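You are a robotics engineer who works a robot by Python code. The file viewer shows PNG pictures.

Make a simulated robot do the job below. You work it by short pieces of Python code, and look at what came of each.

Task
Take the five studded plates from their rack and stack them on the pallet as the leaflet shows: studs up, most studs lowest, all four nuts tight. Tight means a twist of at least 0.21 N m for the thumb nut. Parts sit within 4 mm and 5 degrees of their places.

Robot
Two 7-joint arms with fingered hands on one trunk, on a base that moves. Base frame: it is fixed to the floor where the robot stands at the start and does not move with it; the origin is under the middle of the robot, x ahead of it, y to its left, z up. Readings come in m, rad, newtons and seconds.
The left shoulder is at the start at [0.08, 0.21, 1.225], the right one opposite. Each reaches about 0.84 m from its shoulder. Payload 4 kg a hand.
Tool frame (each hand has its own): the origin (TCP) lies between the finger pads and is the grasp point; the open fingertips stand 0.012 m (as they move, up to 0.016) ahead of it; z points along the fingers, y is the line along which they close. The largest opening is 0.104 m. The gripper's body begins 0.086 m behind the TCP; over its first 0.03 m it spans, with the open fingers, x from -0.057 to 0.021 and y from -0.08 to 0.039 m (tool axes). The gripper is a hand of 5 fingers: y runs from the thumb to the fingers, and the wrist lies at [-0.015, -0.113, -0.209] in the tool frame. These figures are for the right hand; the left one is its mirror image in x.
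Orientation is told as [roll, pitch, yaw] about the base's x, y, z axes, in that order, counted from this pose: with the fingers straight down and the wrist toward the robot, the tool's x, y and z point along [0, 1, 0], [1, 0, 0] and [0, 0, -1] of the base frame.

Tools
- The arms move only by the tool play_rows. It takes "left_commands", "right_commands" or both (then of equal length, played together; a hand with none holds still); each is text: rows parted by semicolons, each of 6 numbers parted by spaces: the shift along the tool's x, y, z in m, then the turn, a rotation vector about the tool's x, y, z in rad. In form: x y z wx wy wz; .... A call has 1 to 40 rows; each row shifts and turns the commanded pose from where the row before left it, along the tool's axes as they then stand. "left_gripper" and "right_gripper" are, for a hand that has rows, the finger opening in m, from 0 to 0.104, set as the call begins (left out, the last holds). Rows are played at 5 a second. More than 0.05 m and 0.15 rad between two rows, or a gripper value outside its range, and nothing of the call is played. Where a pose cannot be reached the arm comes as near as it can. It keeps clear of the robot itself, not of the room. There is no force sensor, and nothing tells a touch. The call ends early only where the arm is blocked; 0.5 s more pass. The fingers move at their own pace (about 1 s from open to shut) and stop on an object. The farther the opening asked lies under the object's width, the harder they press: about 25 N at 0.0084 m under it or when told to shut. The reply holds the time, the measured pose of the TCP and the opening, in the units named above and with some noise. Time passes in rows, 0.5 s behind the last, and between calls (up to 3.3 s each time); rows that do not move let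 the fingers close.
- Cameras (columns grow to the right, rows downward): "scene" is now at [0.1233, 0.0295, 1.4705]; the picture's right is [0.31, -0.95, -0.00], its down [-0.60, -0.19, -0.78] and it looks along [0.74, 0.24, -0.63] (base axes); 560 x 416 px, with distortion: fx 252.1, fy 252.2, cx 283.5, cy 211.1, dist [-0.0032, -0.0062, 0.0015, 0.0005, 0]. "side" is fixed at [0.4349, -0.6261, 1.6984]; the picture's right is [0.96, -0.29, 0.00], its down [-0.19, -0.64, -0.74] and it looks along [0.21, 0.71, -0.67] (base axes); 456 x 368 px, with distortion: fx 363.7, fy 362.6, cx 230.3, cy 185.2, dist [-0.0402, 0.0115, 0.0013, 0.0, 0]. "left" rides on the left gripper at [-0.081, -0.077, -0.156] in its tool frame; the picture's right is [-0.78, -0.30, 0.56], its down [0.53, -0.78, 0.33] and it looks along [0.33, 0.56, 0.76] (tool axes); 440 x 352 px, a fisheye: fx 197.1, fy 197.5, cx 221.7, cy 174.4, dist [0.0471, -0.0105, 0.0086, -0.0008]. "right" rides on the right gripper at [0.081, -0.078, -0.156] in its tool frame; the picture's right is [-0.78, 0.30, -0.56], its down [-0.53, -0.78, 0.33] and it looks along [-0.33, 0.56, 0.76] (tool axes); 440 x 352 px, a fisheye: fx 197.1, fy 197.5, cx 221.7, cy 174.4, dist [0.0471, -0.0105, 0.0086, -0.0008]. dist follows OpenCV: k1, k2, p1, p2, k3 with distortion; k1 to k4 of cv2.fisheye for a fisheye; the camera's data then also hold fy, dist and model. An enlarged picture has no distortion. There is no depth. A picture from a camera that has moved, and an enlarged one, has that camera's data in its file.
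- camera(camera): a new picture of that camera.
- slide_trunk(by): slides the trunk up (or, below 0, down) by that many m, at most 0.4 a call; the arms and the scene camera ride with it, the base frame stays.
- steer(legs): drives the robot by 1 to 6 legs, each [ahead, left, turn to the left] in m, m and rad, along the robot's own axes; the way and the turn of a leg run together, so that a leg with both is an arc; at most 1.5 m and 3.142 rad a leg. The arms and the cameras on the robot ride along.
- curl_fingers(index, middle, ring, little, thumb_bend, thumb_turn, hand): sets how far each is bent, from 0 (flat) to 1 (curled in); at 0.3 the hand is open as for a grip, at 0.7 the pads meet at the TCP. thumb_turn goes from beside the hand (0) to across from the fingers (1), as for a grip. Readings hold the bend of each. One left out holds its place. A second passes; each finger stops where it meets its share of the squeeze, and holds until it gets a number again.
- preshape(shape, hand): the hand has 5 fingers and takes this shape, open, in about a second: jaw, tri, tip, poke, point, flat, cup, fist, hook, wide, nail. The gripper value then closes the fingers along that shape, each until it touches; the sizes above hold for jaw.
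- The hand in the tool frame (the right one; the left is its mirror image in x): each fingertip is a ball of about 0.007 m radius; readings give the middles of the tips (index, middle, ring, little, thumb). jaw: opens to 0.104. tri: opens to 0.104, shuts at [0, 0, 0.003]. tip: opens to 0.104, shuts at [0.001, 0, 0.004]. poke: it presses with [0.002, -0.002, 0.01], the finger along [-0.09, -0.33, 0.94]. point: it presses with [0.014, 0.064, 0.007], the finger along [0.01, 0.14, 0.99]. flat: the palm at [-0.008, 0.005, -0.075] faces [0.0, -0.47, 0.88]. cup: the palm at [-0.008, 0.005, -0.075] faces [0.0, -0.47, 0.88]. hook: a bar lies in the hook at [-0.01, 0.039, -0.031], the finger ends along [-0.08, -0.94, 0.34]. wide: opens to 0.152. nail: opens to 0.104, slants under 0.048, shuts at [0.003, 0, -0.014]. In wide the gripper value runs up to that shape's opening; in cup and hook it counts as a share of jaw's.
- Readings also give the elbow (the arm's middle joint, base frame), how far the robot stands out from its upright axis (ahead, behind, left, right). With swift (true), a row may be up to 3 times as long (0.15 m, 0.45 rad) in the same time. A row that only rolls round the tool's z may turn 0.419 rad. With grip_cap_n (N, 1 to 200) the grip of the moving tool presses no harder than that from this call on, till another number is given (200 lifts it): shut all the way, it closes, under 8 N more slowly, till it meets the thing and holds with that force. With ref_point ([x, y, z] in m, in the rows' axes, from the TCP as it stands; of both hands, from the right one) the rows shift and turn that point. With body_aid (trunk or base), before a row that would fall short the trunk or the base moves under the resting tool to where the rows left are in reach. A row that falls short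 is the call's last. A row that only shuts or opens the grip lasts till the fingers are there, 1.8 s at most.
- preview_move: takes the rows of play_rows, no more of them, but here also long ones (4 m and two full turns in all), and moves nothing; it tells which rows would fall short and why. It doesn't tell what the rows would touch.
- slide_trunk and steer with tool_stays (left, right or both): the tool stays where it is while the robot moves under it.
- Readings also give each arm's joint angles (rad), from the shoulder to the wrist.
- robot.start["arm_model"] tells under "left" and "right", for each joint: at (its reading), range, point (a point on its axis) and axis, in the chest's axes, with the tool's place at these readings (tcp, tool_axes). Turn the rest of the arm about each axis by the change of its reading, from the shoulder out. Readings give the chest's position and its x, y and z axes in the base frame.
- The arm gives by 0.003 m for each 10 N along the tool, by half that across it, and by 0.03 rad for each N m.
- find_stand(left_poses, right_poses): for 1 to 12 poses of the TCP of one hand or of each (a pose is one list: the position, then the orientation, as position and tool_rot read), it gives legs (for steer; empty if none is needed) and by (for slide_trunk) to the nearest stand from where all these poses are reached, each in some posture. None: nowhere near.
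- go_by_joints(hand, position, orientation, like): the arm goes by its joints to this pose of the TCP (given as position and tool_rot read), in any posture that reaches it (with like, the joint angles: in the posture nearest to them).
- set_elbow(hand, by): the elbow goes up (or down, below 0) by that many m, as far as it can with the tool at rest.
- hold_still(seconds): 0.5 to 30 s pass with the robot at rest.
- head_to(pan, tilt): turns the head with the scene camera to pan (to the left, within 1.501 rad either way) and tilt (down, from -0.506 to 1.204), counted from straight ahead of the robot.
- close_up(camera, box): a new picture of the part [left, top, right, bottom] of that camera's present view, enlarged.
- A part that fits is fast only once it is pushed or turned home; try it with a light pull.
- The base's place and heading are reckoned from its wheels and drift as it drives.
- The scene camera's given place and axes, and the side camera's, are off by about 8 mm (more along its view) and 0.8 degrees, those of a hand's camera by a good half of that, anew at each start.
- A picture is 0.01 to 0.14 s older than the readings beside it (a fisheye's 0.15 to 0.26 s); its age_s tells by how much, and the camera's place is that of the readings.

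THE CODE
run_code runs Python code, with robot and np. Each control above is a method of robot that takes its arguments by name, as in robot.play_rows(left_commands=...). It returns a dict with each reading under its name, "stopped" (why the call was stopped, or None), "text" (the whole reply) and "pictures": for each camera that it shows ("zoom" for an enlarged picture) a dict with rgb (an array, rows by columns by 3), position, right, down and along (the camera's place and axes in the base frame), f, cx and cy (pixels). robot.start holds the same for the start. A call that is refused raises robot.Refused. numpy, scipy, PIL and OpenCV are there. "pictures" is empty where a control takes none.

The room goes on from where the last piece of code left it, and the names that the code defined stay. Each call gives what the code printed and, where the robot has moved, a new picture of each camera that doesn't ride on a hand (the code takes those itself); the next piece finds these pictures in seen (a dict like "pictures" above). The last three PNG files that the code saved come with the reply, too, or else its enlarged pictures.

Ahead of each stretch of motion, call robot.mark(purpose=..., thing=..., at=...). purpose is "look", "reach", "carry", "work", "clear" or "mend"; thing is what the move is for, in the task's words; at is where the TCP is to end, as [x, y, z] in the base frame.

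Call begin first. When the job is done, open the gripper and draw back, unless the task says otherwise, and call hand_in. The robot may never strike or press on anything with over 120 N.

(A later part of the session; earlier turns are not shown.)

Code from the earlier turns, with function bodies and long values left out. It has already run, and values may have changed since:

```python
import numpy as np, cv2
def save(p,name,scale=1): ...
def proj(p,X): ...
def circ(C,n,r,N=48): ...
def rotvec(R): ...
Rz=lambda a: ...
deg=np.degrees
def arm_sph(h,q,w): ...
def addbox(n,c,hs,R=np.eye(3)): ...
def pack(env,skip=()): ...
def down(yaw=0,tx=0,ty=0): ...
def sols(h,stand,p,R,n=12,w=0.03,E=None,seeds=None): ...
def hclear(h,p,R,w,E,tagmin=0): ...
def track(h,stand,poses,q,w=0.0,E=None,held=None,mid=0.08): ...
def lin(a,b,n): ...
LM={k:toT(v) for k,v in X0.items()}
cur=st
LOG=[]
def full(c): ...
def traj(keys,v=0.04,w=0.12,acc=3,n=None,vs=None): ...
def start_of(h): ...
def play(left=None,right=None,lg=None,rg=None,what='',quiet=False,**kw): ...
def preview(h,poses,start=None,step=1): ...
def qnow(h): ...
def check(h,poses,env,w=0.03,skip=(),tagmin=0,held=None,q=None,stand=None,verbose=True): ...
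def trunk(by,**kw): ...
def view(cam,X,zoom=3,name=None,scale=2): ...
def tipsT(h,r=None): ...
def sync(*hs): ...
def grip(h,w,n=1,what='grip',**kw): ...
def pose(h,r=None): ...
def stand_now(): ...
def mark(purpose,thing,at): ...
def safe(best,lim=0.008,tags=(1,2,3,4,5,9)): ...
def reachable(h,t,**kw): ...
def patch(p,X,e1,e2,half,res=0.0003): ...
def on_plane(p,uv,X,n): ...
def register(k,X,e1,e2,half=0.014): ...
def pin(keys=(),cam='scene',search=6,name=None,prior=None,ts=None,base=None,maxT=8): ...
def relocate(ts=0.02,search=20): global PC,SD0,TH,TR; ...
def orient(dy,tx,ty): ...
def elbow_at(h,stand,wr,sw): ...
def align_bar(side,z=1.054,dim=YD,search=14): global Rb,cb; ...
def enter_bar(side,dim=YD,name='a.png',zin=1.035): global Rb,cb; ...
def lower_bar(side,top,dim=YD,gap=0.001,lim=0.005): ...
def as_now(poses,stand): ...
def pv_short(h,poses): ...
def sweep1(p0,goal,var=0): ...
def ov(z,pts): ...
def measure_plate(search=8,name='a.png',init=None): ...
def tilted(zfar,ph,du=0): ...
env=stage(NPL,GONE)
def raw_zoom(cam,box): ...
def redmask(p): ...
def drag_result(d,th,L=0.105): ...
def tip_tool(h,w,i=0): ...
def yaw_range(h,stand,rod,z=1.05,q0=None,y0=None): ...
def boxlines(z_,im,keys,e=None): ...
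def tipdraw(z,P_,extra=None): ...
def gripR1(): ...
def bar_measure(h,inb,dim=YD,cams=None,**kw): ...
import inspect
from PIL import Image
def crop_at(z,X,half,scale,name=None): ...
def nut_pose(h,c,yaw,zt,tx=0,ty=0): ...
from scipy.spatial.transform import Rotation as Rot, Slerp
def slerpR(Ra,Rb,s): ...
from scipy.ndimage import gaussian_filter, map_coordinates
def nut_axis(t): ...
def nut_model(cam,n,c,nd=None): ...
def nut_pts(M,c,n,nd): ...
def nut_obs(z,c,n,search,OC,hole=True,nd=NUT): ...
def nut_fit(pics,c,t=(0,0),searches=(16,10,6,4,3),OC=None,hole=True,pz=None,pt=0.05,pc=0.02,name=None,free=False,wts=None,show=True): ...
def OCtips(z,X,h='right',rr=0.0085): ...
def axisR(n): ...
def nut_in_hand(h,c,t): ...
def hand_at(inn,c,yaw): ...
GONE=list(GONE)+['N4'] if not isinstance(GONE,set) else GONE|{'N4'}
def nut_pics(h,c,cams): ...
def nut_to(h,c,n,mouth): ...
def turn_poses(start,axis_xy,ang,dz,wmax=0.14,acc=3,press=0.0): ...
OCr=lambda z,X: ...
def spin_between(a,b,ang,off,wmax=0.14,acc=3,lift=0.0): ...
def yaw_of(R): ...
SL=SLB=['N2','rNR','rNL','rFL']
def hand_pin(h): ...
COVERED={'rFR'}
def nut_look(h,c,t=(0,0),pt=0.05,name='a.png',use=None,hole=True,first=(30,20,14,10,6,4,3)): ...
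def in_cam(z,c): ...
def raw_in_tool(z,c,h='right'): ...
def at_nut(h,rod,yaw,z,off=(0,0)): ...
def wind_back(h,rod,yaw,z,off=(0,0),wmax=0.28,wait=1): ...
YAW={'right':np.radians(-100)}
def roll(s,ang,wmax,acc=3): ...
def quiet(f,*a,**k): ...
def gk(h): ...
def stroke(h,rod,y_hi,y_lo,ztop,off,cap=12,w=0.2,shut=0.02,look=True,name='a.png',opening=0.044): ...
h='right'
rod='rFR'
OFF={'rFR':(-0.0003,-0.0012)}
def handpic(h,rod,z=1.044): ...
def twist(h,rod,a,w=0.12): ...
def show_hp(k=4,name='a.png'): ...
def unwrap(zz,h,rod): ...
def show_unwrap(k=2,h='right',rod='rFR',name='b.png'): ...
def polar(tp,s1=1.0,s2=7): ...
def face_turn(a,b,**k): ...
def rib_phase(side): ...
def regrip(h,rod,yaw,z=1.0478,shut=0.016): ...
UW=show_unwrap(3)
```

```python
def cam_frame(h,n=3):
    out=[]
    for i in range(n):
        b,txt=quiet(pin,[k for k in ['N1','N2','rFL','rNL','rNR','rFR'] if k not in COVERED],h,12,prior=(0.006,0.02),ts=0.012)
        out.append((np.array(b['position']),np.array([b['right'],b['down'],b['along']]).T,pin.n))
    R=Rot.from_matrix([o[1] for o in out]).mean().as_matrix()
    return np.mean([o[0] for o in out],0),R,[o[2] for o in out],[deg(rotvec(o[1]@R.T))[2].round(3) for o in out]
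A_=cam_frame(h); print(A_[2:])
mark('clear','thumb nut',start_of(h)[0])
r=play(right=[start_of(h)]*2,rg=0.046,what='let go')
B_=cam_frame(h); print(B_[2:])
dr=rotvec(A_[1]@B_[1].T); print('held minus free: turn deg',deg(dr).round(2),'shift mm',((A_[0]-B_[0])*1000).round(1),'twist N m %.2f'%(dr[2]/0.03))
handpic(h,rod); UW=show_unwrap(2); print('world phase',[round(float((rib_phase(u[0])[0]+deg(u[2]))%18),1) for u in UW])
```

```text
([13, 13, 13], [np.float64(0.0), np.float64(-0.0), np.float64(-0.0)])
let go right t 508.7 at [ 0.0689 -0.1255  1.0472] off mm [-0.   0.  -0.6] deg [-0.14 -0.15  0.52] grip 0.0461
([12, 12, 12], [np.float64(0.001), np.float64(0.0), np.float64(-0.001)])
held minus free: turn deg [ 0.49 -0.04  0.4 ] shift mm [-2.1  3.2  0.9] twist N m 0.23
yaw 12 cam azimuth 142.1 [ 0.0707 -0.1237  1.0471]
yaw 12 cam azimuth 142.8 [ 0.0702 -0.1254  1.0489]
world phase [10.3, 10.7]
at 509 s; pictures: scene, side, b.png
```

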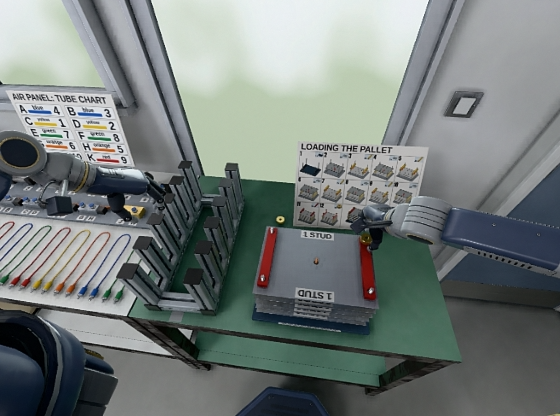

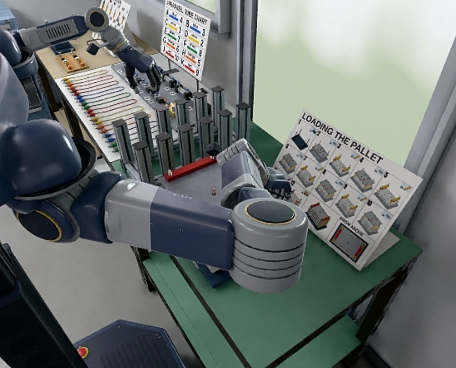

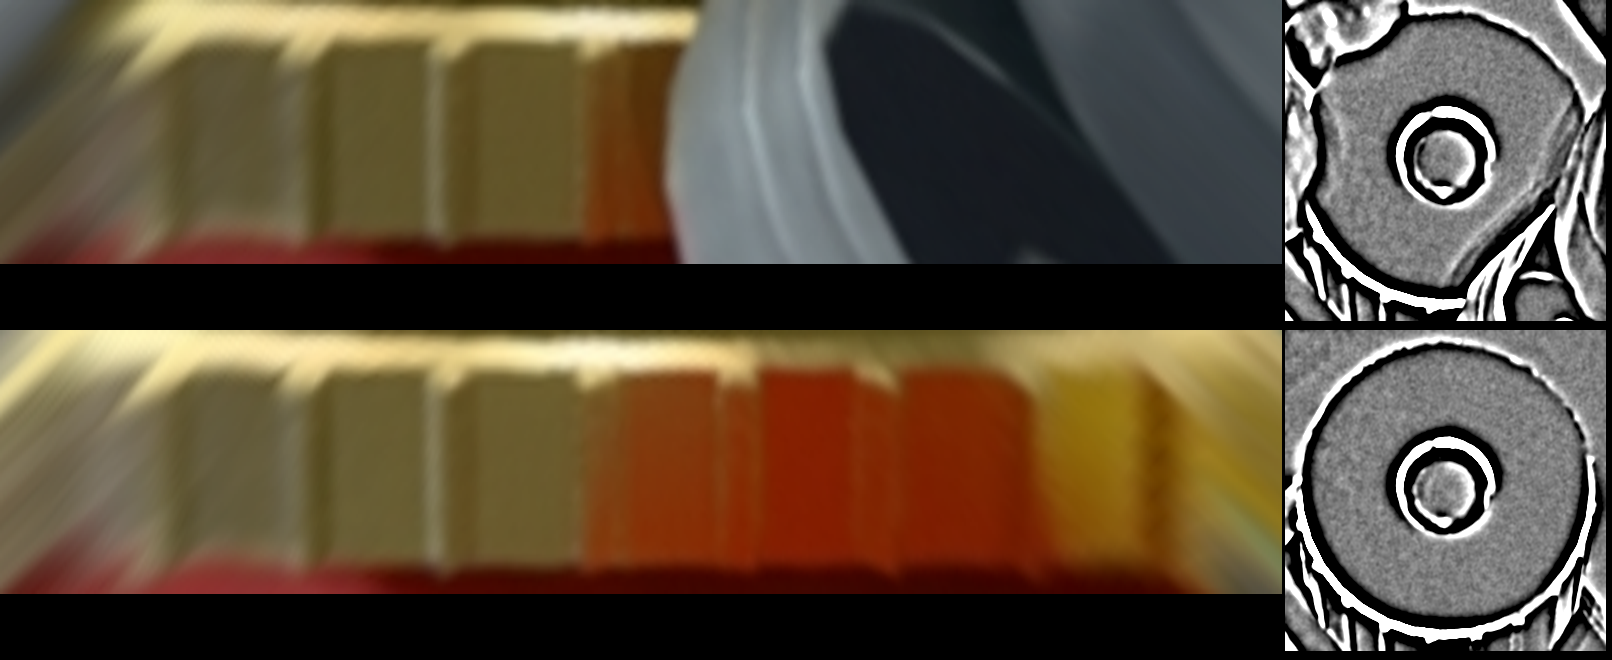

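```python
PHASE={'rFR':10.5}
addbox('nutFR',np.r_[LM['rFR'][:2],1.039],[0.015,0.015,0.008]) if False else None
print(env['N3_0'],env['N3_1'],env['rodFR'])
def add_nut(env,name,c,ztop):
    for i in range(3):
        b=env['N2_0'] if 'N2_0' in env else NBOX
        env['%s_%d'%(name,i)]=(np.r_[c[:2],ztop-0.008],b[1],Rz(np.radians(60*i)))
NBOX=env['N2_0']
add_nut(env,'nutFR',LM['rFR'],1.047)
st=stand_now()
def nut_pose(h,c,yaw,zt,tx=0,ty=0):
    R=down(yaw,tx,ty); off=np.array([-0.0008 if h=='right' else 0.0008,0.0,0])
    return np.array([c[0],c[1],zt])-R@off,R
for h,k,yaws in (('right','N3',range(60,121,10)),('left','N1',range(-120,-49,10)),('left','N2',range(-30,51,10))):
    E=pack(env,(k,'table')+(('N2',) if k=='N1' else ()))
    for y in yaws:
        p,R=nut_pose(h,LM[k],np.radians(y),0.866); d,n,tg,wr=hclear(h,p,R,0.046,E); out=[]
        for zt in (1.34,1.31,1.28):
            s=sols(h,(st[0],st[1],st[2],zt),p,R,n=6,w=0.046,E=E); out.append('--' if not s else 'env %.3f mg %.2f'%(s[0][3],s[0][4]))
        print(h,k,y,'hand %.0f %s tag %d'%(d*1000,n,tg),' | '.join(out))
```

```text
(array([ 0.15670089, -0.06413528,  0.85881216]), array([[1., 0., 0.],
       [0., 1., 0.],
       [0., 0., 1.]]), array([0.015 , 0.0085, 0.008 ])) (array([ 0.15670089, -0.06413528,  0.85881216]), array([[ 0.5      , -0.8660254,  0.       ],
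       [ 0.8660254,  0.5      ,  0.       ],
       [ 0.       ,  0.       ,  1.       ]]), array([0.015 , 0.0085, 0.008 ])) (array([ 0.0697, -0.1243,  0.972 ]), array([[1., 0., 0.],
       [0., 1., 0.],
       [0., 0., 1.]]), array([0.005 , 0.005 , 0.0747]))
Traceback (most recent call last):
  File "code237", line 15, in <module>
    E=pack(env,(k,'table')+(('N2',) if k=='N1' else ()))
  File "code14", line 37, in pack
    return ks,np.array([env[k][0] for k in ks]),np.array([env[k][1] for k in ks]),np.array([env[k][2] for k in ks])
                                                                                  ~~~~~~~~^^^^^^^^^^^^^^^^^^^^^^^^^
ValueError: setting an array element with a sequence. The requested array has an inhomogeneous shape after 2 dimensions. The detected shape was (36, 3) + inhomogeneous part.
at 509 s; pictures: none, as the robot has not moved
```

```python
def add_nut(env,name,c,ztop):
    for i in range(3): env['%s_%d'%(name,i)]=(np.r_[c[:2],ztop-0.008],Rz(np.radians(60*i)),np.array([0.015,0.0085,0.008]))
add_nut(env,'nutFR',LM['rFR'],1.047)
for h,k,yaws in (('right','N3',range(60,121,10)),('left','N1',range(-120,-49,10)),('left','N2',range(-30,51,10))):
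    E=pack(env,(k,'table')+(('N2',) if k=='N1' else ()))
    for y in yaws:
        p,R=nut_pose(h,LM[k],np.radians(y),0.866); d,n,tg,wr=hclear(h,p,R,0.046,E); out=[]
        for zt in (1.34,1.31,1.28):
            s=sols(h,(st[0],st[1],st[2],zt),p,R,n=6,w=0.046,E=E); out.append('--' if not s else 'env %.3f mg %.2f'%(s[0][3],s[0][4]))
        print(h,k,y,'hand %.0f %s tag %d'%(d*1000,n,tg),' | '.join(out))
```

```text
right N3 60 hand -12 nutFR_2 tag 3 env 0.004 mg 0.71 | env 0.005 mg 0.57 | env 0.003 mg 0.71
right N3 70 hand -19 redR tag 3 env 0.021 mg 0.57 | env 0.019 mg 0.68 | env 0.018 mg 0.78
right N3 80 hand -22 nutFR_1 tag 3 env 0.036 mg 0.38 | env 0.037 mg 0.38 | env 0.037 mg 0.57
right N3 90 hand -13 nutFR_2 tag 3 env 0.026 mg 0.09 | env 0.042 mg 0.32 | env 0.043 mg 0.46
right N3 100 hand 4 stack tag 3 -- | -- | env 0.039 mg 0.21
right N3 110 hand 14 stack tag 3 -- | -- | --
right N3 120 hand 16 pallet tag 0 -- | -- | --
left N1 -120 hand 13 pallet tag 0 -- | -- | --
left N1 -110 hand 16 post4-1 tag 4 -- | -- | --
left N1 -100 hand 11 post3-1 tag 4 -- | env 0.005 mg 0.08 | env 0.006 mg 0.29
left N1 -90 hand 4 post3-1 tag 4 env -0.002 mg 0.20 | env -0.001 mg 0.39 | env -0.002 mg 0.51
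left N1 -80 hand 3 post3-1 tag 4 env -0.001 mg 0.44 | env -0.002 mg 0.44 | env -0.003 mg 0.68
left N1 -70 hand 4 stack tag 3 env 0.003 mg 0.37 | env 0.003 mg 0.54 | env -0.010 mg 0.81
left N1 -60 hand -14 redL tag 3 env 0.008 mg 0.11 | env 0.006 mg 0.13 | env 0.006 mg 0.12
left N1 -50 hand -19 redL tag 3 env 0.014 mg 0.77 | env 0.016 mg 0.34 | env 0.014 mg 0.38
left N2 -30 hand 13 leaflet tag 1 env 0.025 mg 0.33 | env 0.023 mg 0.48 | env 0.027 mg 0.40
left N2 -20 hand 18 leaflet tag 1 env 0.030 mg 0.42 | env 0.017 mg 0.56 | env 0.024 mg 0.54
left N2 -10 hand 18 stack tag 4 env 0.018 mg 0.47 | env 0.017 mg 0.60 | env 0.017 mg 0.70
left N2 0 hand 13 redL tag 4 env 0.011 mg 0.48 | env 0.010 mg 0.51 | env 0.010 mg 0.52
left N2 10 hand 12 rodFL tag 4 env -0.002 mg 0.45 | env 0.008 mg 0.58 | env 0.002 mg 0.68
left N2 20 hand 15 redL tag 4 env 0.012 mg 0.37 | env 0.011 mg 0.38 | env -0.006 mg 0.62
left N2 30 hand 19 stack tag 4 env 0.014 mg 0.22 | env 0.015 mg 0.37 | env 0.003 mg 0.52
left N2 40 hand 21 leafback tag 0 -- | env 0.016 mg 0.21 | env 0.011 mg 0.38
left N2 50 hand 16 leaflet tag 0 -- | -- | env 0.023 mg 0.13
at 509 s; pictures: none, as the robot has not moved
```

```python
st=stand_now(); stL=(st[0],st[1],st[2],1.225)
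gN3=nut_pose('right',LM['N3'],np.radians(111),0.866)
s0=start_of('right'); top=(np.r_[gN3[0][:2],1.085],gN3[1])
keys=[s0,(s0[0]+[0,0,0.02],s0[1]),(s0[0]+[0.008,0.005,0.042],slerpR(s0[1],top[1],0.12)),(np.r_[(s0[0][:2]+top[0][:2])/2,1.095],slerpR(s0[1],top[1],0.55)),top]
tR=traj(keys,v=0.03,w=0.135,acc=3)
envR={k:v for k,v in env.items() if k!='rodFR'}
Q,best=check('right',tR,envR,0.046); print(preview('right',tR)['text'][:30])
down_=[(np.r_[gN3[0][:2],z],gN3[1]) for z in np.linspace(0.97,0.866,9)]
Q2,best=check('right',down_,{k:v for k,v in env.items() if not k.startswith('N3')},0.046,q=Q[-1],stand=stL)
print(Q2[-1].round(2))
Q3,best=check('left',[pose('left')]*4,env,0.036,stand=stL); print(Q3[-1].round(2))
print(reachable)
print(pv_short('right',as_now(down_[-1:],stL)) if False else '')
```

```text
right 17 rows; ik err 0.0000 at 16; joint margin 0.37 at 16; self 0.269; {0: (0.006, 'nutFR_0', 0), 1: (0.035, 'nutFR_0', 0), 2: (0.109, 'nutFR_0', 0), 3: (0.165, 'rodNR', 0), 4: (0.164, 'rodNR', 0), 5: (0.213, 'rodNR', 16)}
every row is in reach
right fi
right 9 rows; ik err 0.0001 at 8; joint margin 0.16 at 8; self 0.262; {0: (0.004, 'table', 8), 1: (0.03, 'stack', 8), 2: (0.06, 'stack', 8), 3: (0.015, 'stack', 8), 4: (0.022, 'nutFR_2', 8), 5: (0.06, 'rodNR', 8)}
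[ 0.06  1.28 -1.18  0.19  1.76 -1.55 -1.9 ]
left 4 rows; ik err 0.0000 at 0; joint margin 0.36 at 0; self 0.320; {0: (0.1, 'post11', 3), 1: (0.145, 'post11', 0), 2: (0.208, 'post11', 0), 3: (0.254, 'post01', 0), 4: (0.229, 'post01', 3), 5: (0.24, 'post01', 3)}
[ 1.48  1.64 -1.12  1.59  1.99 -1.46 -0.6 ]
<function reachable at 0x7f9d61efd620>
at 509 s; pictures: scene, side
```

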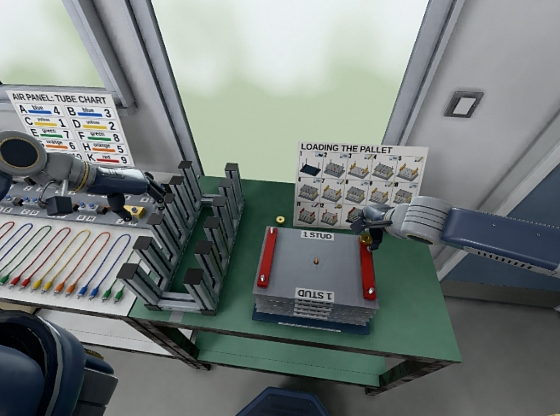

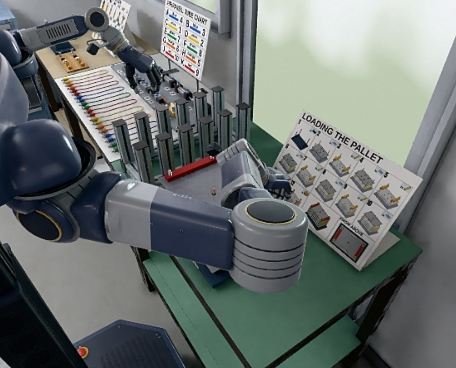

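```python
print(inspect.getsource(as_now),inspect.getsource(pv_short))
eN3={k:v for k,v in env.items() if not k.startswith('N3')}
for zt in (1.225,1.2,1.18):
    for y in (107,110):
        g=nut_pose('right',LM['N3'],np.radians(y),0.866); S_=(st[0],st[1],st[2],zt)
        d_=[(np.r_[g[0][:2],z],g[1]) for z in np.linspace(0.97,0.866,5)]
        (Q2,best),txt=quiet(check,'right',d_,eN3,0.046,q=Q[-1],stand=S_)
        print(zt,y,Q2[-1].round(2),{int(k):v[:2] for k,v in best.items() if k>=3}); print('   ',pv_short('right',[top]+as_now(d_,S_)))
```

```text
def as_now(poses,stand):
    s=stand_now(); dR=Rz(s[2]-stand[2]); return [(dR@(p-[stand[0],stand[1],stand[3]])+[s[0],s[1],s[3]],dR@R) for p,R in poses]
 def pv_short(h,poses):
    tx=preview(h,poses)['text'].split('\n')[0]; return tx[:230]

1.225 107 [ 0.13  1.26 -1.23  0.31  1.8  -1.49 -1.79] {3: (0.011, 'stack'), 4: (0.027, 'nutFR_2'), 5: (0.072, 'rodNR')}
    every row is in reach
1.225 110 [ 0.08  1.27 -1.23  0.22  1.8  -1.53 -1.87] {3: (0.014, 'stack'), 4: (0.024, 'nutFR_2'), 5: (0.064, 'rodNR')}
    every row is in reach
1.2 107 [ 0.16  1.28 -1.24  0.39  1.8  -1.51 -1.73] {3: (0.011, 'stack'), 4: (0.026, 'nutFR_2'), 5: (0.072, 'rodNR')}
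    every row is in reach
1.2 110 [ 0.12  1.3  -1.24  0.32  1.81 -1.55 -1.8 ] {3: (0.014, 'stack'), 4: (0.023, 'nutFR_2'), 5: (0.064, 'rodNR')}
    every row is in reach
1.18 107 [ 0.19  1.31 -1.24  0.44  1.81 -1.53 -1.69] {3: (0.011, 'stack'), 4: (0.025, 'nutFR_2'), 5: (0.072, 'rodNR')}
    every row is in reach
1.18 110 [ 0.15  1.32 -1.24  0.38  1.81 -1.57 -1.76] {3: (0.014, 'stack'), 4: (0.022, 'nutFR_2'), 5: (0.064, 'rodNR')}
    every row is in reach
at 509 s; pictures: scene, side
```

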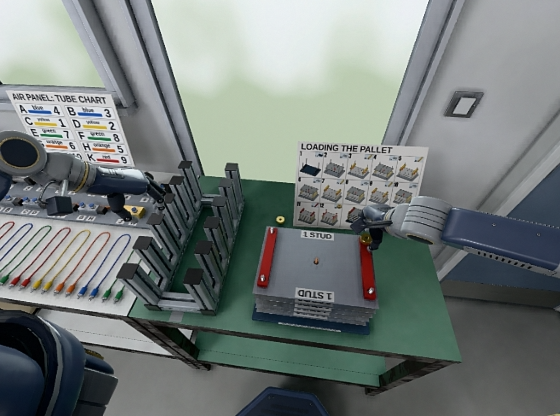

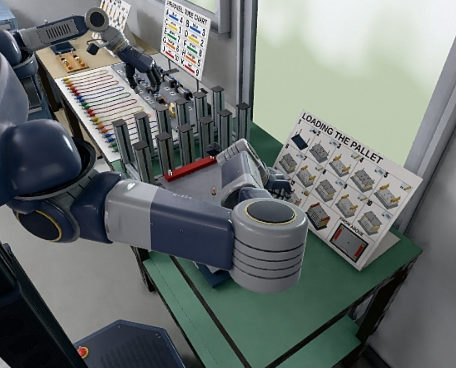

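```python
gN3=nut_pose('right',LM['N3'],np.radians(108),0.866)
s0=start_of('right'); top=(np.r_[gN3[0][:2],1.08],gN3[1])
keys=[s0,(s0[0]+[0,0,0.02],s0[1]),(s0[0]+[0.008,0.005,0.04],slerpR(s0[1],top[1],0.12)),(np.r_[(s0[0][:2]+top[0][:2])/2,1.092],slerpR(s0[1],top[1],0.55)),top]
tR=traj(keys,v=0.03,w=0.135,acc=3)
Q,best=check('right',tR,envR,0.046); safe(best,0.008)
mark('reach','thumb nut',gN3[0])
r=play(right=tR,what='over N3')
r=trunk(1.215-stand_now()[3],tool_stays='left')
print(pose('right')[0],pose('left')[0],r['right_joint angles'],r['left_joint angles'])
b=pin(SLB)
```

```text
right 17 rows; ik err 0.0000 at 16; joint margin 0.41 at 16; self 0.269; {0: (0.006, 'nutFR_0', 0), 1: (0.035, 'nutFR_0', 0), 2: (0.109, 'nutFR_0', 0), 3: (0.165, 'rodNR', 0), 4: (0.164, 'rodNR', 0), 5: (0.212, 'rodNR', 16)}
over N3 right t 512.5 at [ 0.1548 -0.0638  1.0793] off mm [-1.1  0.5 -0.7] deg [-0.38  0.06  0.6 ] grip 0.0461
trunk [-0.4377  0.0299 -0.0067  1.2129]
[ 0.15533472 -0.06316124  0.9554    ] [-0.00810246  0.39557391  1.1558    ] [0.236, 1.471, -1.511, 0.538, 2.108, -1.543, -1.627] [1.527, 1.77, -1.196, 1.576, 2.135, -1.384, -0.649]
scene pinned by 14 of 14; shift mm [-0.1  0.   0.3] deg [-0.02 -0.    0.  ] []
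at 515 s; pictures: scene, side, 3303_zoom.png, 3304_zoom.png, 3305_zoom.png
```

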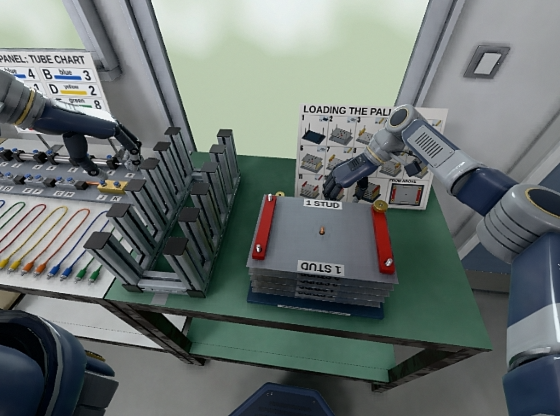

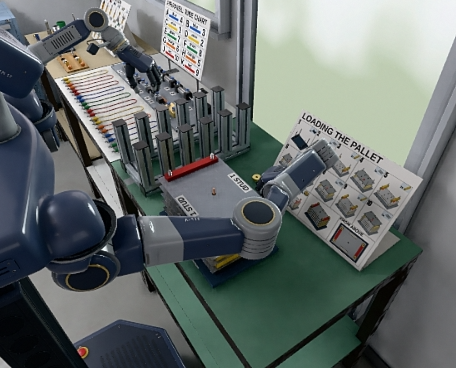

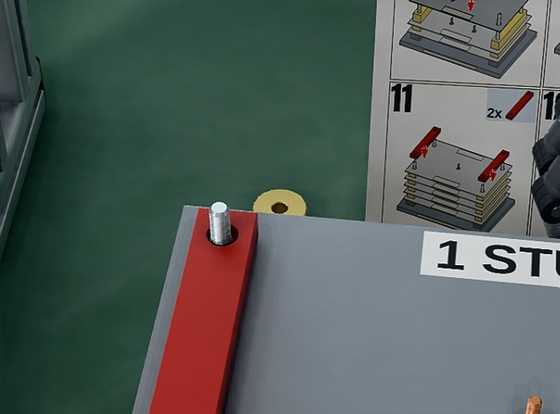

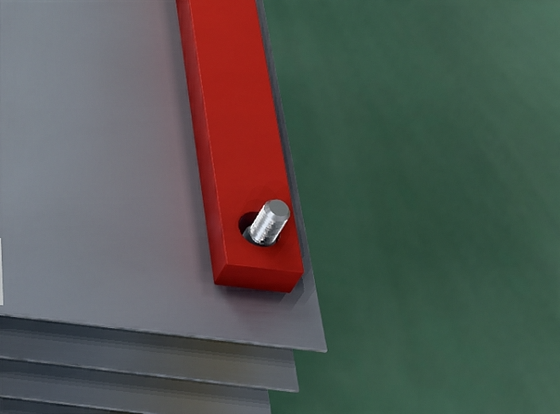

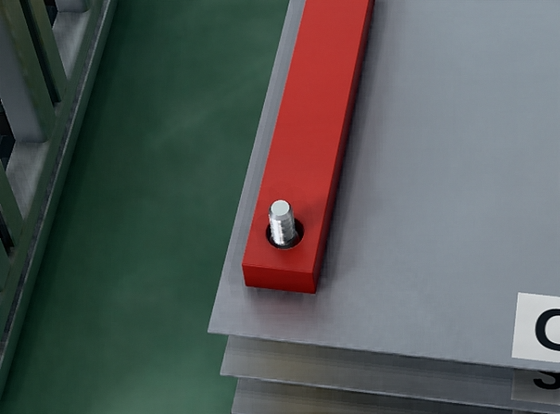

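```python
SL=SLB=['rNR','rNL','rFL']
zr=view('right',LM['N3']-[0,0,0.005],6)
c,t_=nut_fit([zr],LM['N3'],searches=(20,10,6,4,3),pz=0.0003,pt=0.003,name='a.png'); print(c-LM['N3'])
Image.fromarray(full('right')['rgb']).resize((880,704),Image.LANCZOS).save('b.png')
sync('right'); s0=start_of('right')
t=traj([s0,(np.r_[gN3[0][:2],0.92],gN3[1]),gN3],v=0.018,acc=3)
Q,best=check('right',t,eN3,0.046); print(pv_short('right',t))
```

```text
nut top [ 0.1581 -0.0622  0.8674] tilt deg [ 0. -0.] sd mm [0.07 0.1  0.25] sd deg [0.2 0.2] n [('right', 66)] med px 0.37 
[0.00144306 0.00190357 0.00054736]
right 8 rows; ik err 0.0000 at 7; joint margin 0.32 at 7; self 0.273; {0: (0.004, 'table', 7), 1: (0.031, 'stack', 1), 2: (0.057, 'stack', 5), 3: (0.012, 'stack', 7), 4: (0.028, 'nutFR_2', 7), 5: (0.076, 'rodNR', 7)}
every row is in reach
at 515 s; pictures: scene, side, a.png, b.png
```

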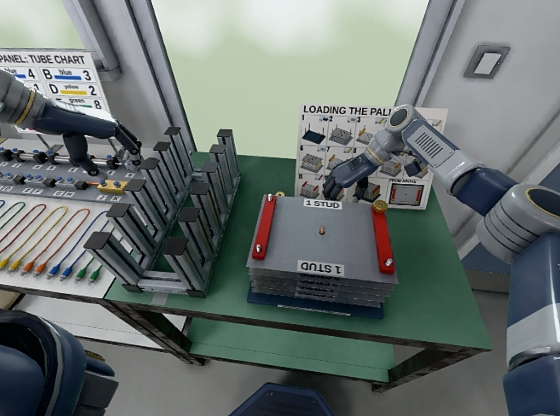

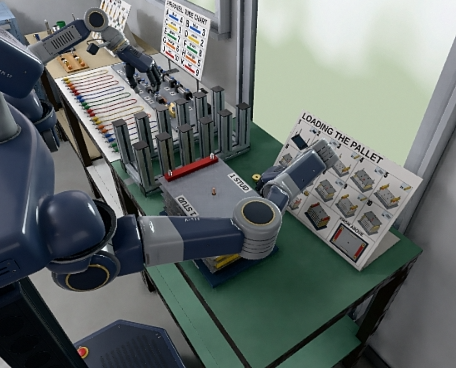

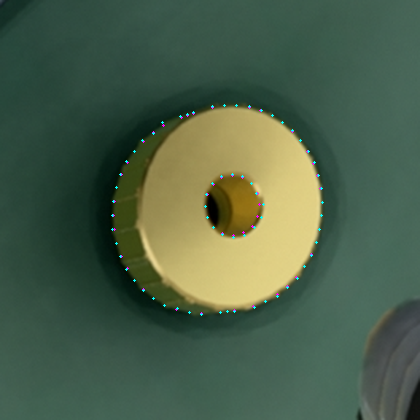

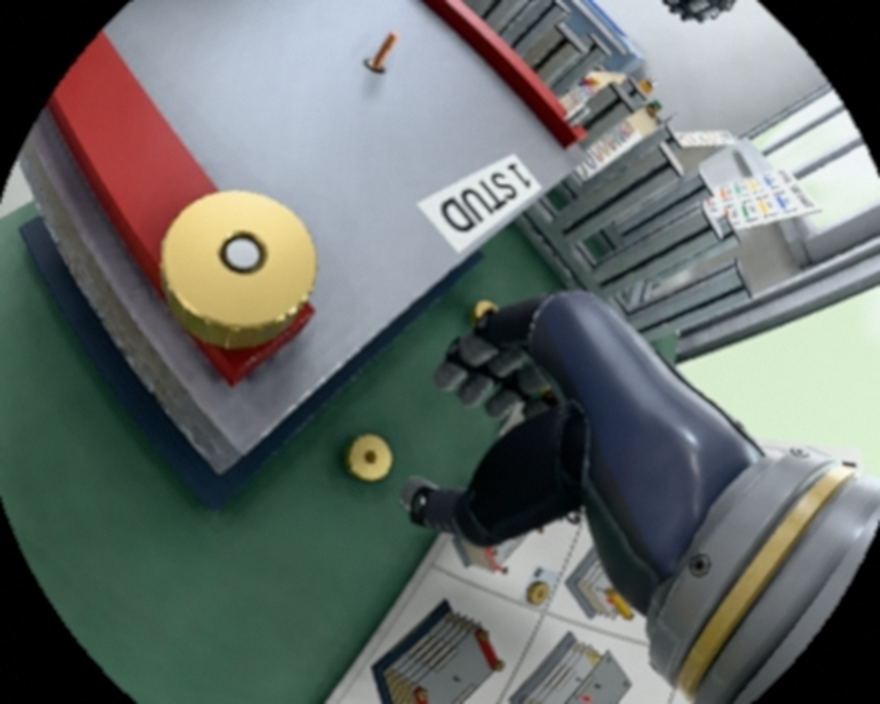

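```python
print(cur['time_s'], pose('right')[0], LOG[-1][0])
assert abs(pose('right')[0][2]-0.9554)<0.003 and LOG[-1][0]=='trunk'
s0=start_of('right'); gN3=(gN3[0]+[0.001,0.0012,0.001],gN3[1])
t=traj([s0,(np.r_[gN3[0][:2],0.92],gN3[1]),gN3],v=0.016,acc=3); t=t+[t[-1]]
Q,best=check('right',t,eN3,0.046); safe(best,0.008)
r=play(right=t,what='down N3')
zr=view('right',LM['N3']-[0,0,0.005],5)
c,t_=nut_fit([zr],LM['N3'],searches=(20,10,6,4,3),pt=0.003,OC=OCr)
p,R=pose('right'); print('nut top in tool',(R.T@(c-p)).round(4))
Image.fromarray(tipdraw(zr,tipsT('right'))).resize((880,880),Image.LANCZOS).save('a.png')
```

```text
515.0 [ 0.15533472 -0.06316124  0.9554    ] trunk
right 10 rows; ik err 0.0000 at 8; joint margin 0.31 at 9; self 0.271; {0: (0.005, 'table', 9), 1: (0.031, 'stack', 0), 2: (0.058, 'stack', 5), 3: (0.012, 'stack', 9), 4: (0.027, 'nutFR_2', 9), 5: (0.073, 'rodNR', 9)}
down N3 right t 517.0 at [ 0.1563 -0.0631  0.8655] off mm [-0.7  0.  -1.5] deg [0.06 0.2  0.2 ] grip 0.0461
nut top [ 0.1569 -0.064   0.866 ] tilt deg [0.1 0. ] sd mm [0.09 0.14 0.24] sd deg [0.2 0.2] n [('right', 66)] med px 0.24 
nut top in tool [-0.0004 -0.001  -0.0005]
at 517 s; pictures: scene, side, a.png
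```

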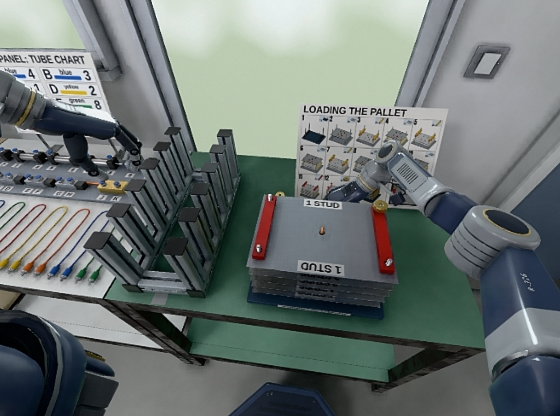

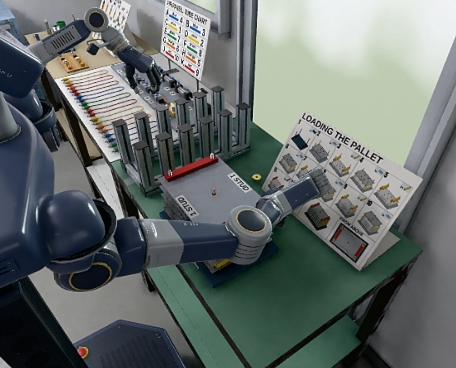

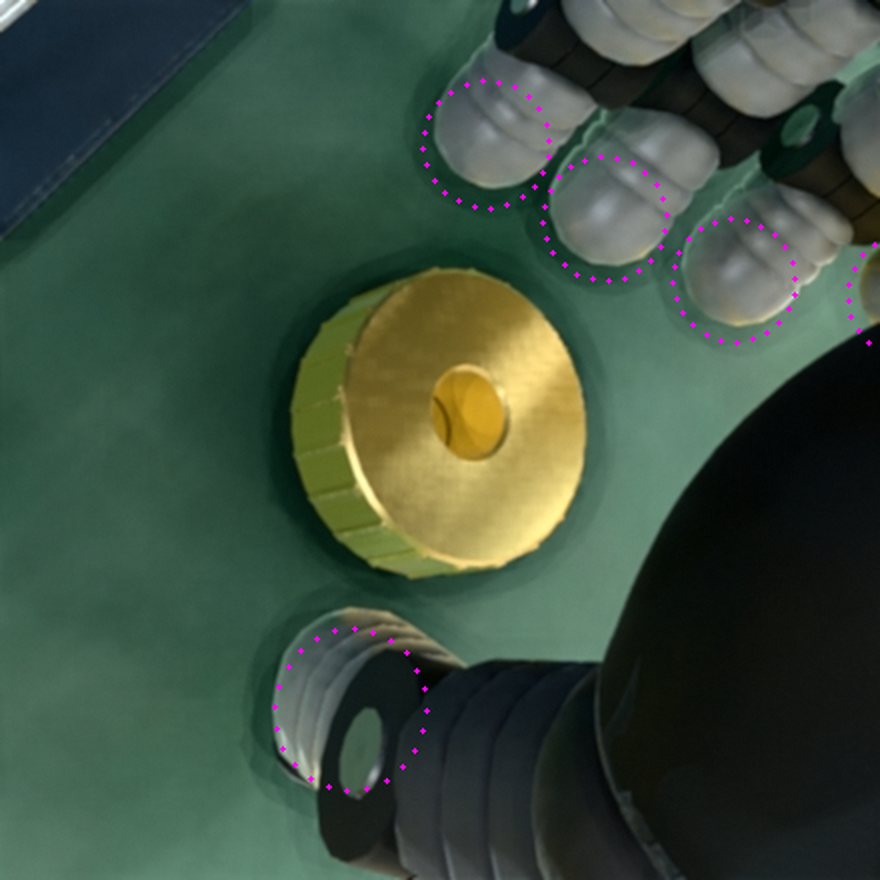

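```python
r=grip('right',0.02,grip_cap_n=15)
zr=view('right',LM['N3']-[0,0,0.005],5)
c,t_=nut_fit([zr],LM['N3'],searches=(30,20,10,6,4,3),pt=0.2,OC=OCr,name='b.png')
INN=nut_in_hand('right',c,t_); print(INN)
save(zr,'a.png',2)
for y in (120,140,160,180):
    g=hand_at(INN,np.r_[LM['rNR'][:2],1.069],np.radians(y))
    Q,inf=track('right',stand_now(),lin(pose('right'),g,12),qnow('right')); S,tag=arm_sph('right',Q[-1],0.024); u,v,hd,z=stand_now(); S[:,:3]=S[:,:3]@Rz(hd).T+[u,v,z]
    X=np.r_[LM['rNR'][:2],1.064]+0.0149*np.array([[np.cos(a),np.sin(a),0] for a in np.linspace(0,6.28,16,endpoint=False)])
    cams={k:full(k)['position'] for k in('scene','side','left')}
    print(y,inf[-1].round(3),{k:int(sum((np.linalg.norm((x+np.linspace(0.004,0.7,300)[:,None]*(cp-x)/np.linalg.norm(cp-x))[:,None]-S[None,:,:3],axis=2)-S[:,3]).min()>0 for x in X)) for k,cp in cams.items()})
print(yaw_range('right',stand_now(),'rNR'))
```

```text
grip right t 518.3 at [ 0.1563 -0.0634  0.8655] off mm [-0.6 -0.2 -1.5] deg [0.09 0.09 0.2 ] grip 0.0254
[0.6, 0.61, 0.64, 0.64, 0.61, 1.0] [[0.0068, 0.02, 0.0043], [-0.0102, 0.019, 0.0033], [-0.0284, 0.0153, -0.0001], [-0.0432, 0.0188, -0.0118], [-0.0001, -0.0169, 0.0015]]
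nut top [ 0.1556 -0.0595  0.8684] tilt deg [0.6 3.4] sd mm [0.13 0.22 0.39] sd deg [0.6 0.6] n [('right', 53)] med px 0.37 
(array([-0.00053835,  0.00392346, -0.00289418]), array([-0.02751349,  0.05426182, -0.99814762]))
120 [0.    0.321 0.25  1.   ] {'scene': 6, 'side': 13, 'left': 1}
140 [0.    0.17  0.249 1.   ] {'scene': 2, 'side': 14, 'left': 0}
160 [0.    0.04  0.251 1.   ] {'scene': 1, 'side': 12, 'left': 4}
180 [0.    0.02  0.245 1.   ] {'scene': 0, 'side': 0, 'left': 11}
(-90, 179)
at 518 s; pictures: scene, side, b.png, a.png
```

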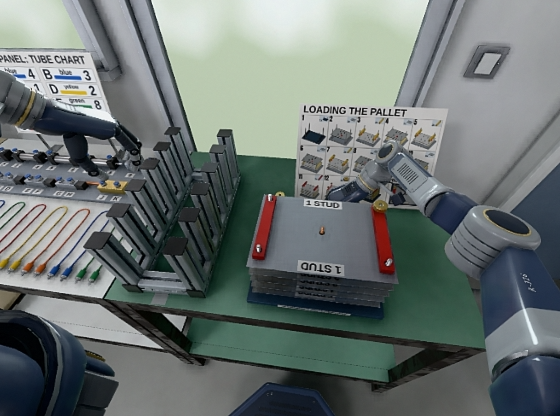

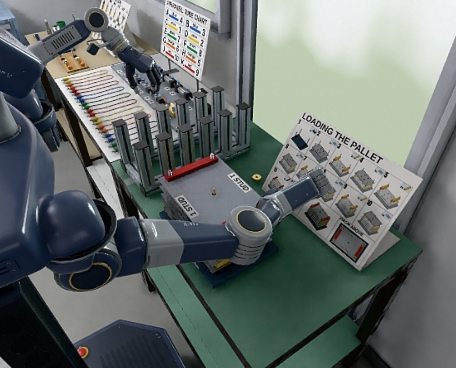

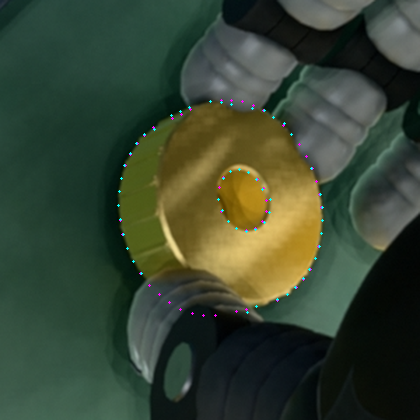

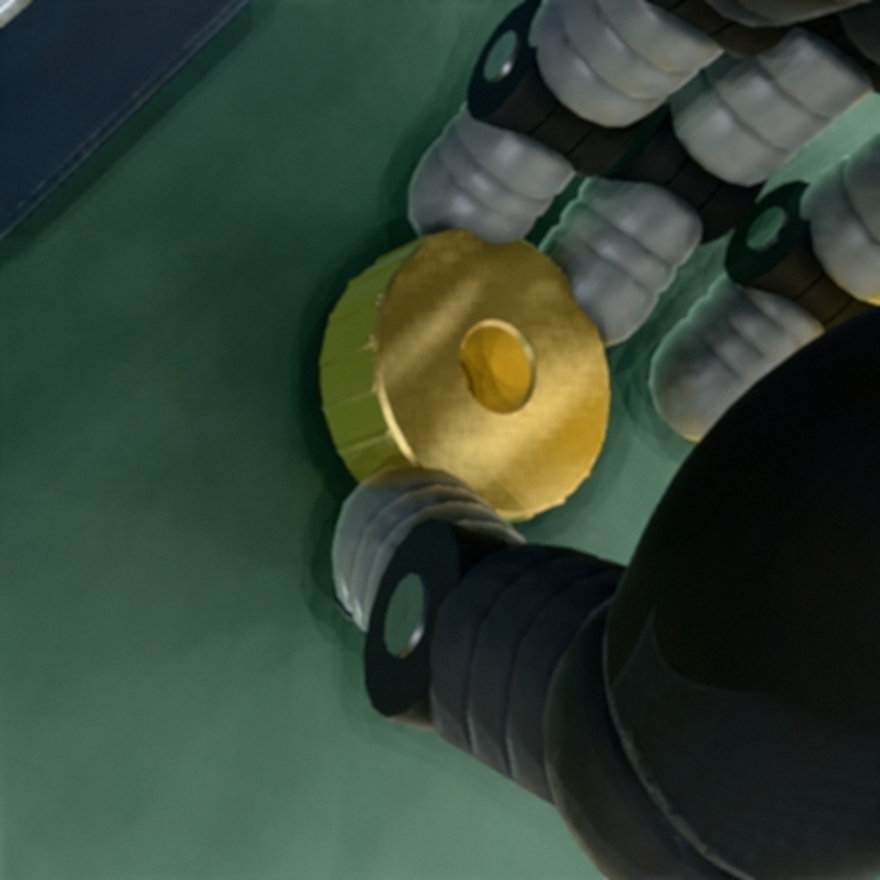

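```python
GONE=list(GONE)+['N3'] if not isinstance(GONE,set) else GONE|{'N3'}
for k in [k for k in env if k.startswith('N3')]: del env[k]
INN=(np.array([-0.001,0.002,0.0]),np.array([-0.025,0.02,-0.9995]))
p0,R0_=start_of('right'); Y0=150; g=hand_at(INN,np.r_[LM['rNR'][:2],1.069],np.radians(Y0))
keys=[(p0,R0_),(p0+[0,0,0.03],R0_),(np.r_[p0[:2],0.98],R0_),(np.r_[p0[0]-0.008,p0[1],1.07],slerpR(R0_,g[1],0.05)),(np.array([0.08,-0.07,1.10]),slerpR(R0_,g[1],0.3)),(g[0]+[0.04,0.018,0.028],slerpR(R0_,g[1],0.85)),(g[0]+[0.004,0.002,0.012],g[1]),g]
tC=traj(keys,v=0.034,acc=4); tC=tC+[tC[-1]]*2
Q,best=check('right',tC,env,0.024); print(pv_short('right',tC))
eNR={k:v for k,v in env.items() if k!='rodNR'}
st_=roll((g[0]-[0,0,0.018],down(np.radians(Y0))),np.radians(-85-Y0),0.2)
Q2,best=check('right',st_,eNR,0.024,q=Q[-1]); print(Q2[::3].round(2)); print('max joint step',np.abs(np.diff(Q2,axis=0)).max(0).round(2))
print(pv_short('right',tC[3::4]+[tC[-1]]+st_))
```

```text
right 20 rows; ik err 0.0000 at 0; joint margin 0.05 at 14; self 0.245; {0: (0.009, 'table', 0), 1: (0.032, 'stack', 0), 2: (0.058, 'stack', 0), 3: (0.014, 'stack', 0), 4: (0.034, 'nutFR_2', 0), 5: (0.084, 'rodNR', 0)}
every row is in reach
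right 24 rows; ik err 0.0000 at 23; joint margin 0.06 at 21; self 0.114; {0: (0.008, 'redR', 18), 1: (0.045, 'redR', 17), 2: (0.117, 'redR', 0), 3: (0.163, 'stud_0', 21), 4: (0.164, 'nutFR_1', 0), 5: (0.229, 'stack', 0)}
[[ 0.75  1.57 -1.4   1.56  2.22 -1.83 -1.63]
 [ 0.93  1.55 -1.38  1.7   2.2  -1.59 -1.27]
 [ 1.13  1.53 -1.36  1.92  2.04 -1.3  -0.75]
 [ 1.26  1.6  -1.37  2.16  1.74 -1.08 -0.05]
 [ 1.2   1.72 -1.38  2.34  1.34 -1.15  0.87]
 [ 0.88  1.82 -1.41  2.35  1.22 -1.58  1.69]
 [ 0.58  1.91 -1.52  2.19  1.42 -1.87  2.32]
 [ 0.42  1.98 -1.66  1.96  1.71 -1.95  2.78]]
max joint step [0.12 0.04 0.05 0.08 0.14 0.15 0.32]
every row is in reach
at 518 s; pictures: scene, side
```

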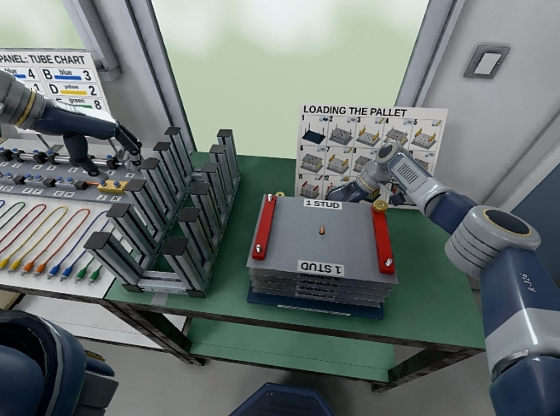

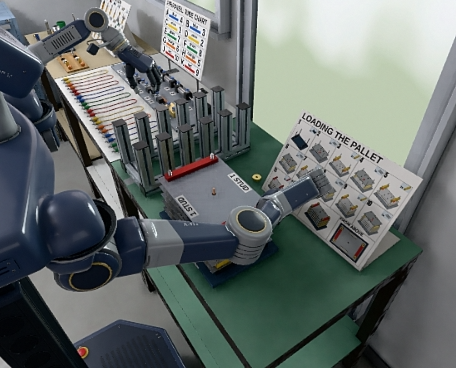

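```python
mark('carry','thumb nut',g[0]-[0,0,0.017])
r=play(right=tC,what='carry N3'); print(r['right_fingertips'],r['right_joint angles']); YAW['right']=np.radians(Y0)
COVERED={'rFR','rNR'}
c,t_=nut_look('right',np.r_[LM['rNR'][:2],1.068],pt=0.1)
```

```text
carry N3 right t 522.4 at [-0.0702 -0.1262  1.0692] off mm [-1.2  0.6  0.3] deg [0.42 0.15 0.01] grip 0.0252
[[0.0072, 0.0197, 0.0038], [-0.0102, 0.019, 0.0033], [-0.0284, 0.0153, -0.0001], [-0.0428, 0.0165, -0.0123], [-0.0001, -0.0169, 0.0015]] [0.759, 1.625, -1.405, 1.543, 2.3, -1.838, -1.689]
right pinned by 0 of 0; shift mm [0. 0. 0.] deg [0. 0. 0.] []
   fit rejected
scene pinned by 14 of 14; shift mm [-0.2 -0.1  0.3] deg [ 0.   -0.01  0.01] []
left pinned by 18 of 18; shift mm [ 0.8 -0.8 -2.6] deg [-0.27 -0.09  0.09] []
nut top [-0.0724 -0.1236  1.0714] tilt deg [-0.8  0.4] sd mm [0.08 0.26 0.38] sd deg [0.7 0.5] n [('right', 49)] med px 0.28 
nut top [-0.0722 -0.1245  1.0705] tilt deg [-0.7 -0.5] sd mm [1.02 1.72 2.22] sd deg [1.  0.8] n [('side', 48)] med px 0.13 
MOUTH [-0.0721 -0.1244  1.0547] tilt [-0.7 -0.5] top in commanded tool [-0.0005  0.0039 -0.0014]
at 522 s; pictures: scene, side, a.png
```

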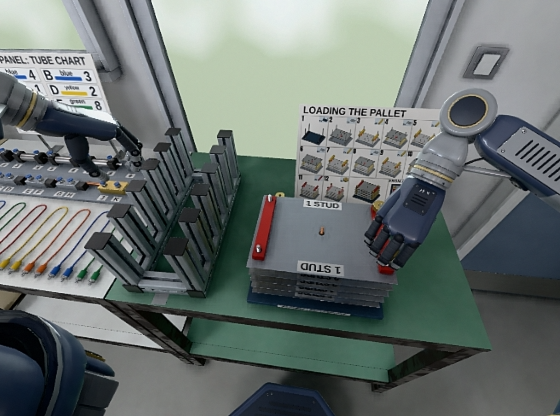

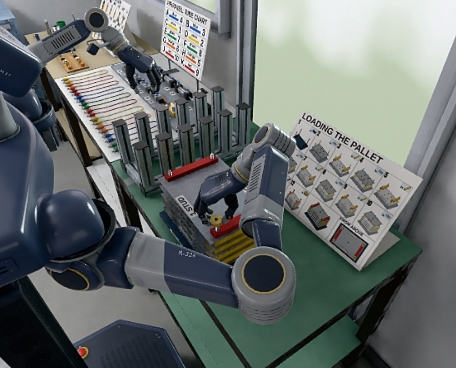

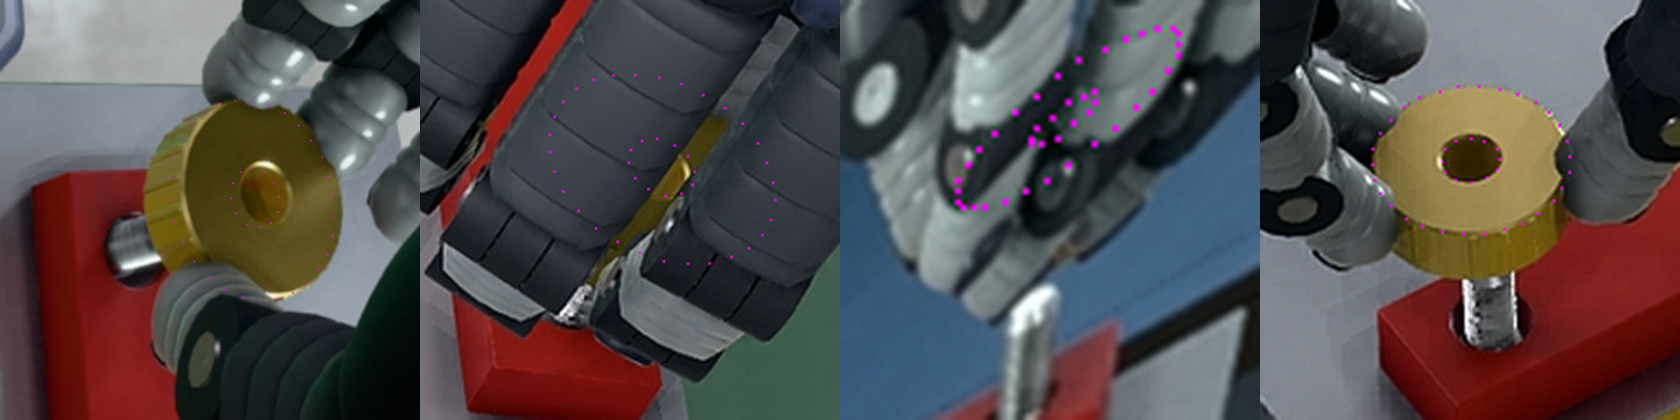

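```python
def rod_offset(z,rod,hs=(0.009,0.015),name=None):
    """sideways miss (m) of the rod's axis in a picture, from its bright shank against the red bar"""
    X0=LM[rod]; d=X0-z['position']; e=np.cross(d,[0,0,1]); e/=np.linalg.norm(e)
    s=np.arange(-0.009,0.00901,0.00005); B=z['rgb'][...,2].astype(float)+z['rgb'][...,1]; prof=[]
    for hh in np.linspace(*hs,9):
        uv=proj(z,X0-[0,0,hh]+s[:,None]*e); prof.append(map_coordinates(B,[uv[:,1],uv[:,0]],order=1))
    pr=np.log(np.mean(prof,0)+20); g=np.gradient(gaussian_filter(pr,2),s); k=int(round(0.0079/0.00005))
    sc=g[:-k]-g[k:]; j=sc.argmax(); return s[j]+0.0079/2,e
def rod_overlay(z,rod,c=None,half=None):
    im=z['rgb'].copy()
    for zz in (0,0.0151):
        for uv in proj(z,circ(LM[rod]-[0,0,zz],[0,0,1],0.004,24)): cv2.circle(im,tuple(np.round(uv).astype(int)),0,(0,255,255),-1)
    half=int(np.clip(0.022*z['f']/np.linalg.norm(LM[rod]-z['position']),25,210))
    return crop_at(dict(z,rgb=im),LM[rod]-[0,0,0.004],half,1).resize((560,560),Image.LANCZOS)
Pc=nut_look.P
o,e=rod_offset(Pc[0],'rNR',(0.010,0.016)); o2,e2=rod_offset(Pc[3],'rNR',(0.005,0.014)); print(o,e,o2,e2)
zh=dict(Pc[0]); zh['position']=Pc[0]['position']-o*e
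zs=dict(Pc[3]); zs['position']=Pc[3]['position']-o2*e2
W=Image.new('RGB',(1680,560))
for i,z in enumerate((zh,Pc[2],zs)): W.paste(rod_overlay(z,'rNR'),(560*i,0))
W.save('a.png')
ch,th=nut_fit([zh],c,t_,searches=(12,8,6,4,3),pt=0.1,OC=OCr)
cs,ts=nut_fit([zs],c,t_,searches=(6,4,3),pt=0.1,OC=OCr,pc=0.004)
d=cs-zs['position']; d/=np.linalg.norm(d); s_=((ch-cs)@e)/(d@e); print('by the side ray and the hand camera\'s sideways reading',(cs+s_*d).round(4))
```

```text
-0.00045000000000002677 [ 0.98480342  0.17367274 -0.        ] 0.000249999999999969 [ 0.85949868 -0.51113796  0.        ]
nut top [-0.072  -0.1235  1.0714] tilt deg [-0.9  0.4] sd mm [0.08 0.27 0.38] sd deg [0.7 0.5] n [('right', 49)] med px 0.29 
nut top [-0.0725 -0.1244  1.0706] tilt deg [-0.5 -0.7] sd mm [1.04 1.75 2.27] sd deg [1.1 0.8] n [('side', 47)] med px 0.13 
by the side ray and the hand camera's sideways reading [-0.072  -0.1235  1.0694]
at 522 s; pictures: a.png
```

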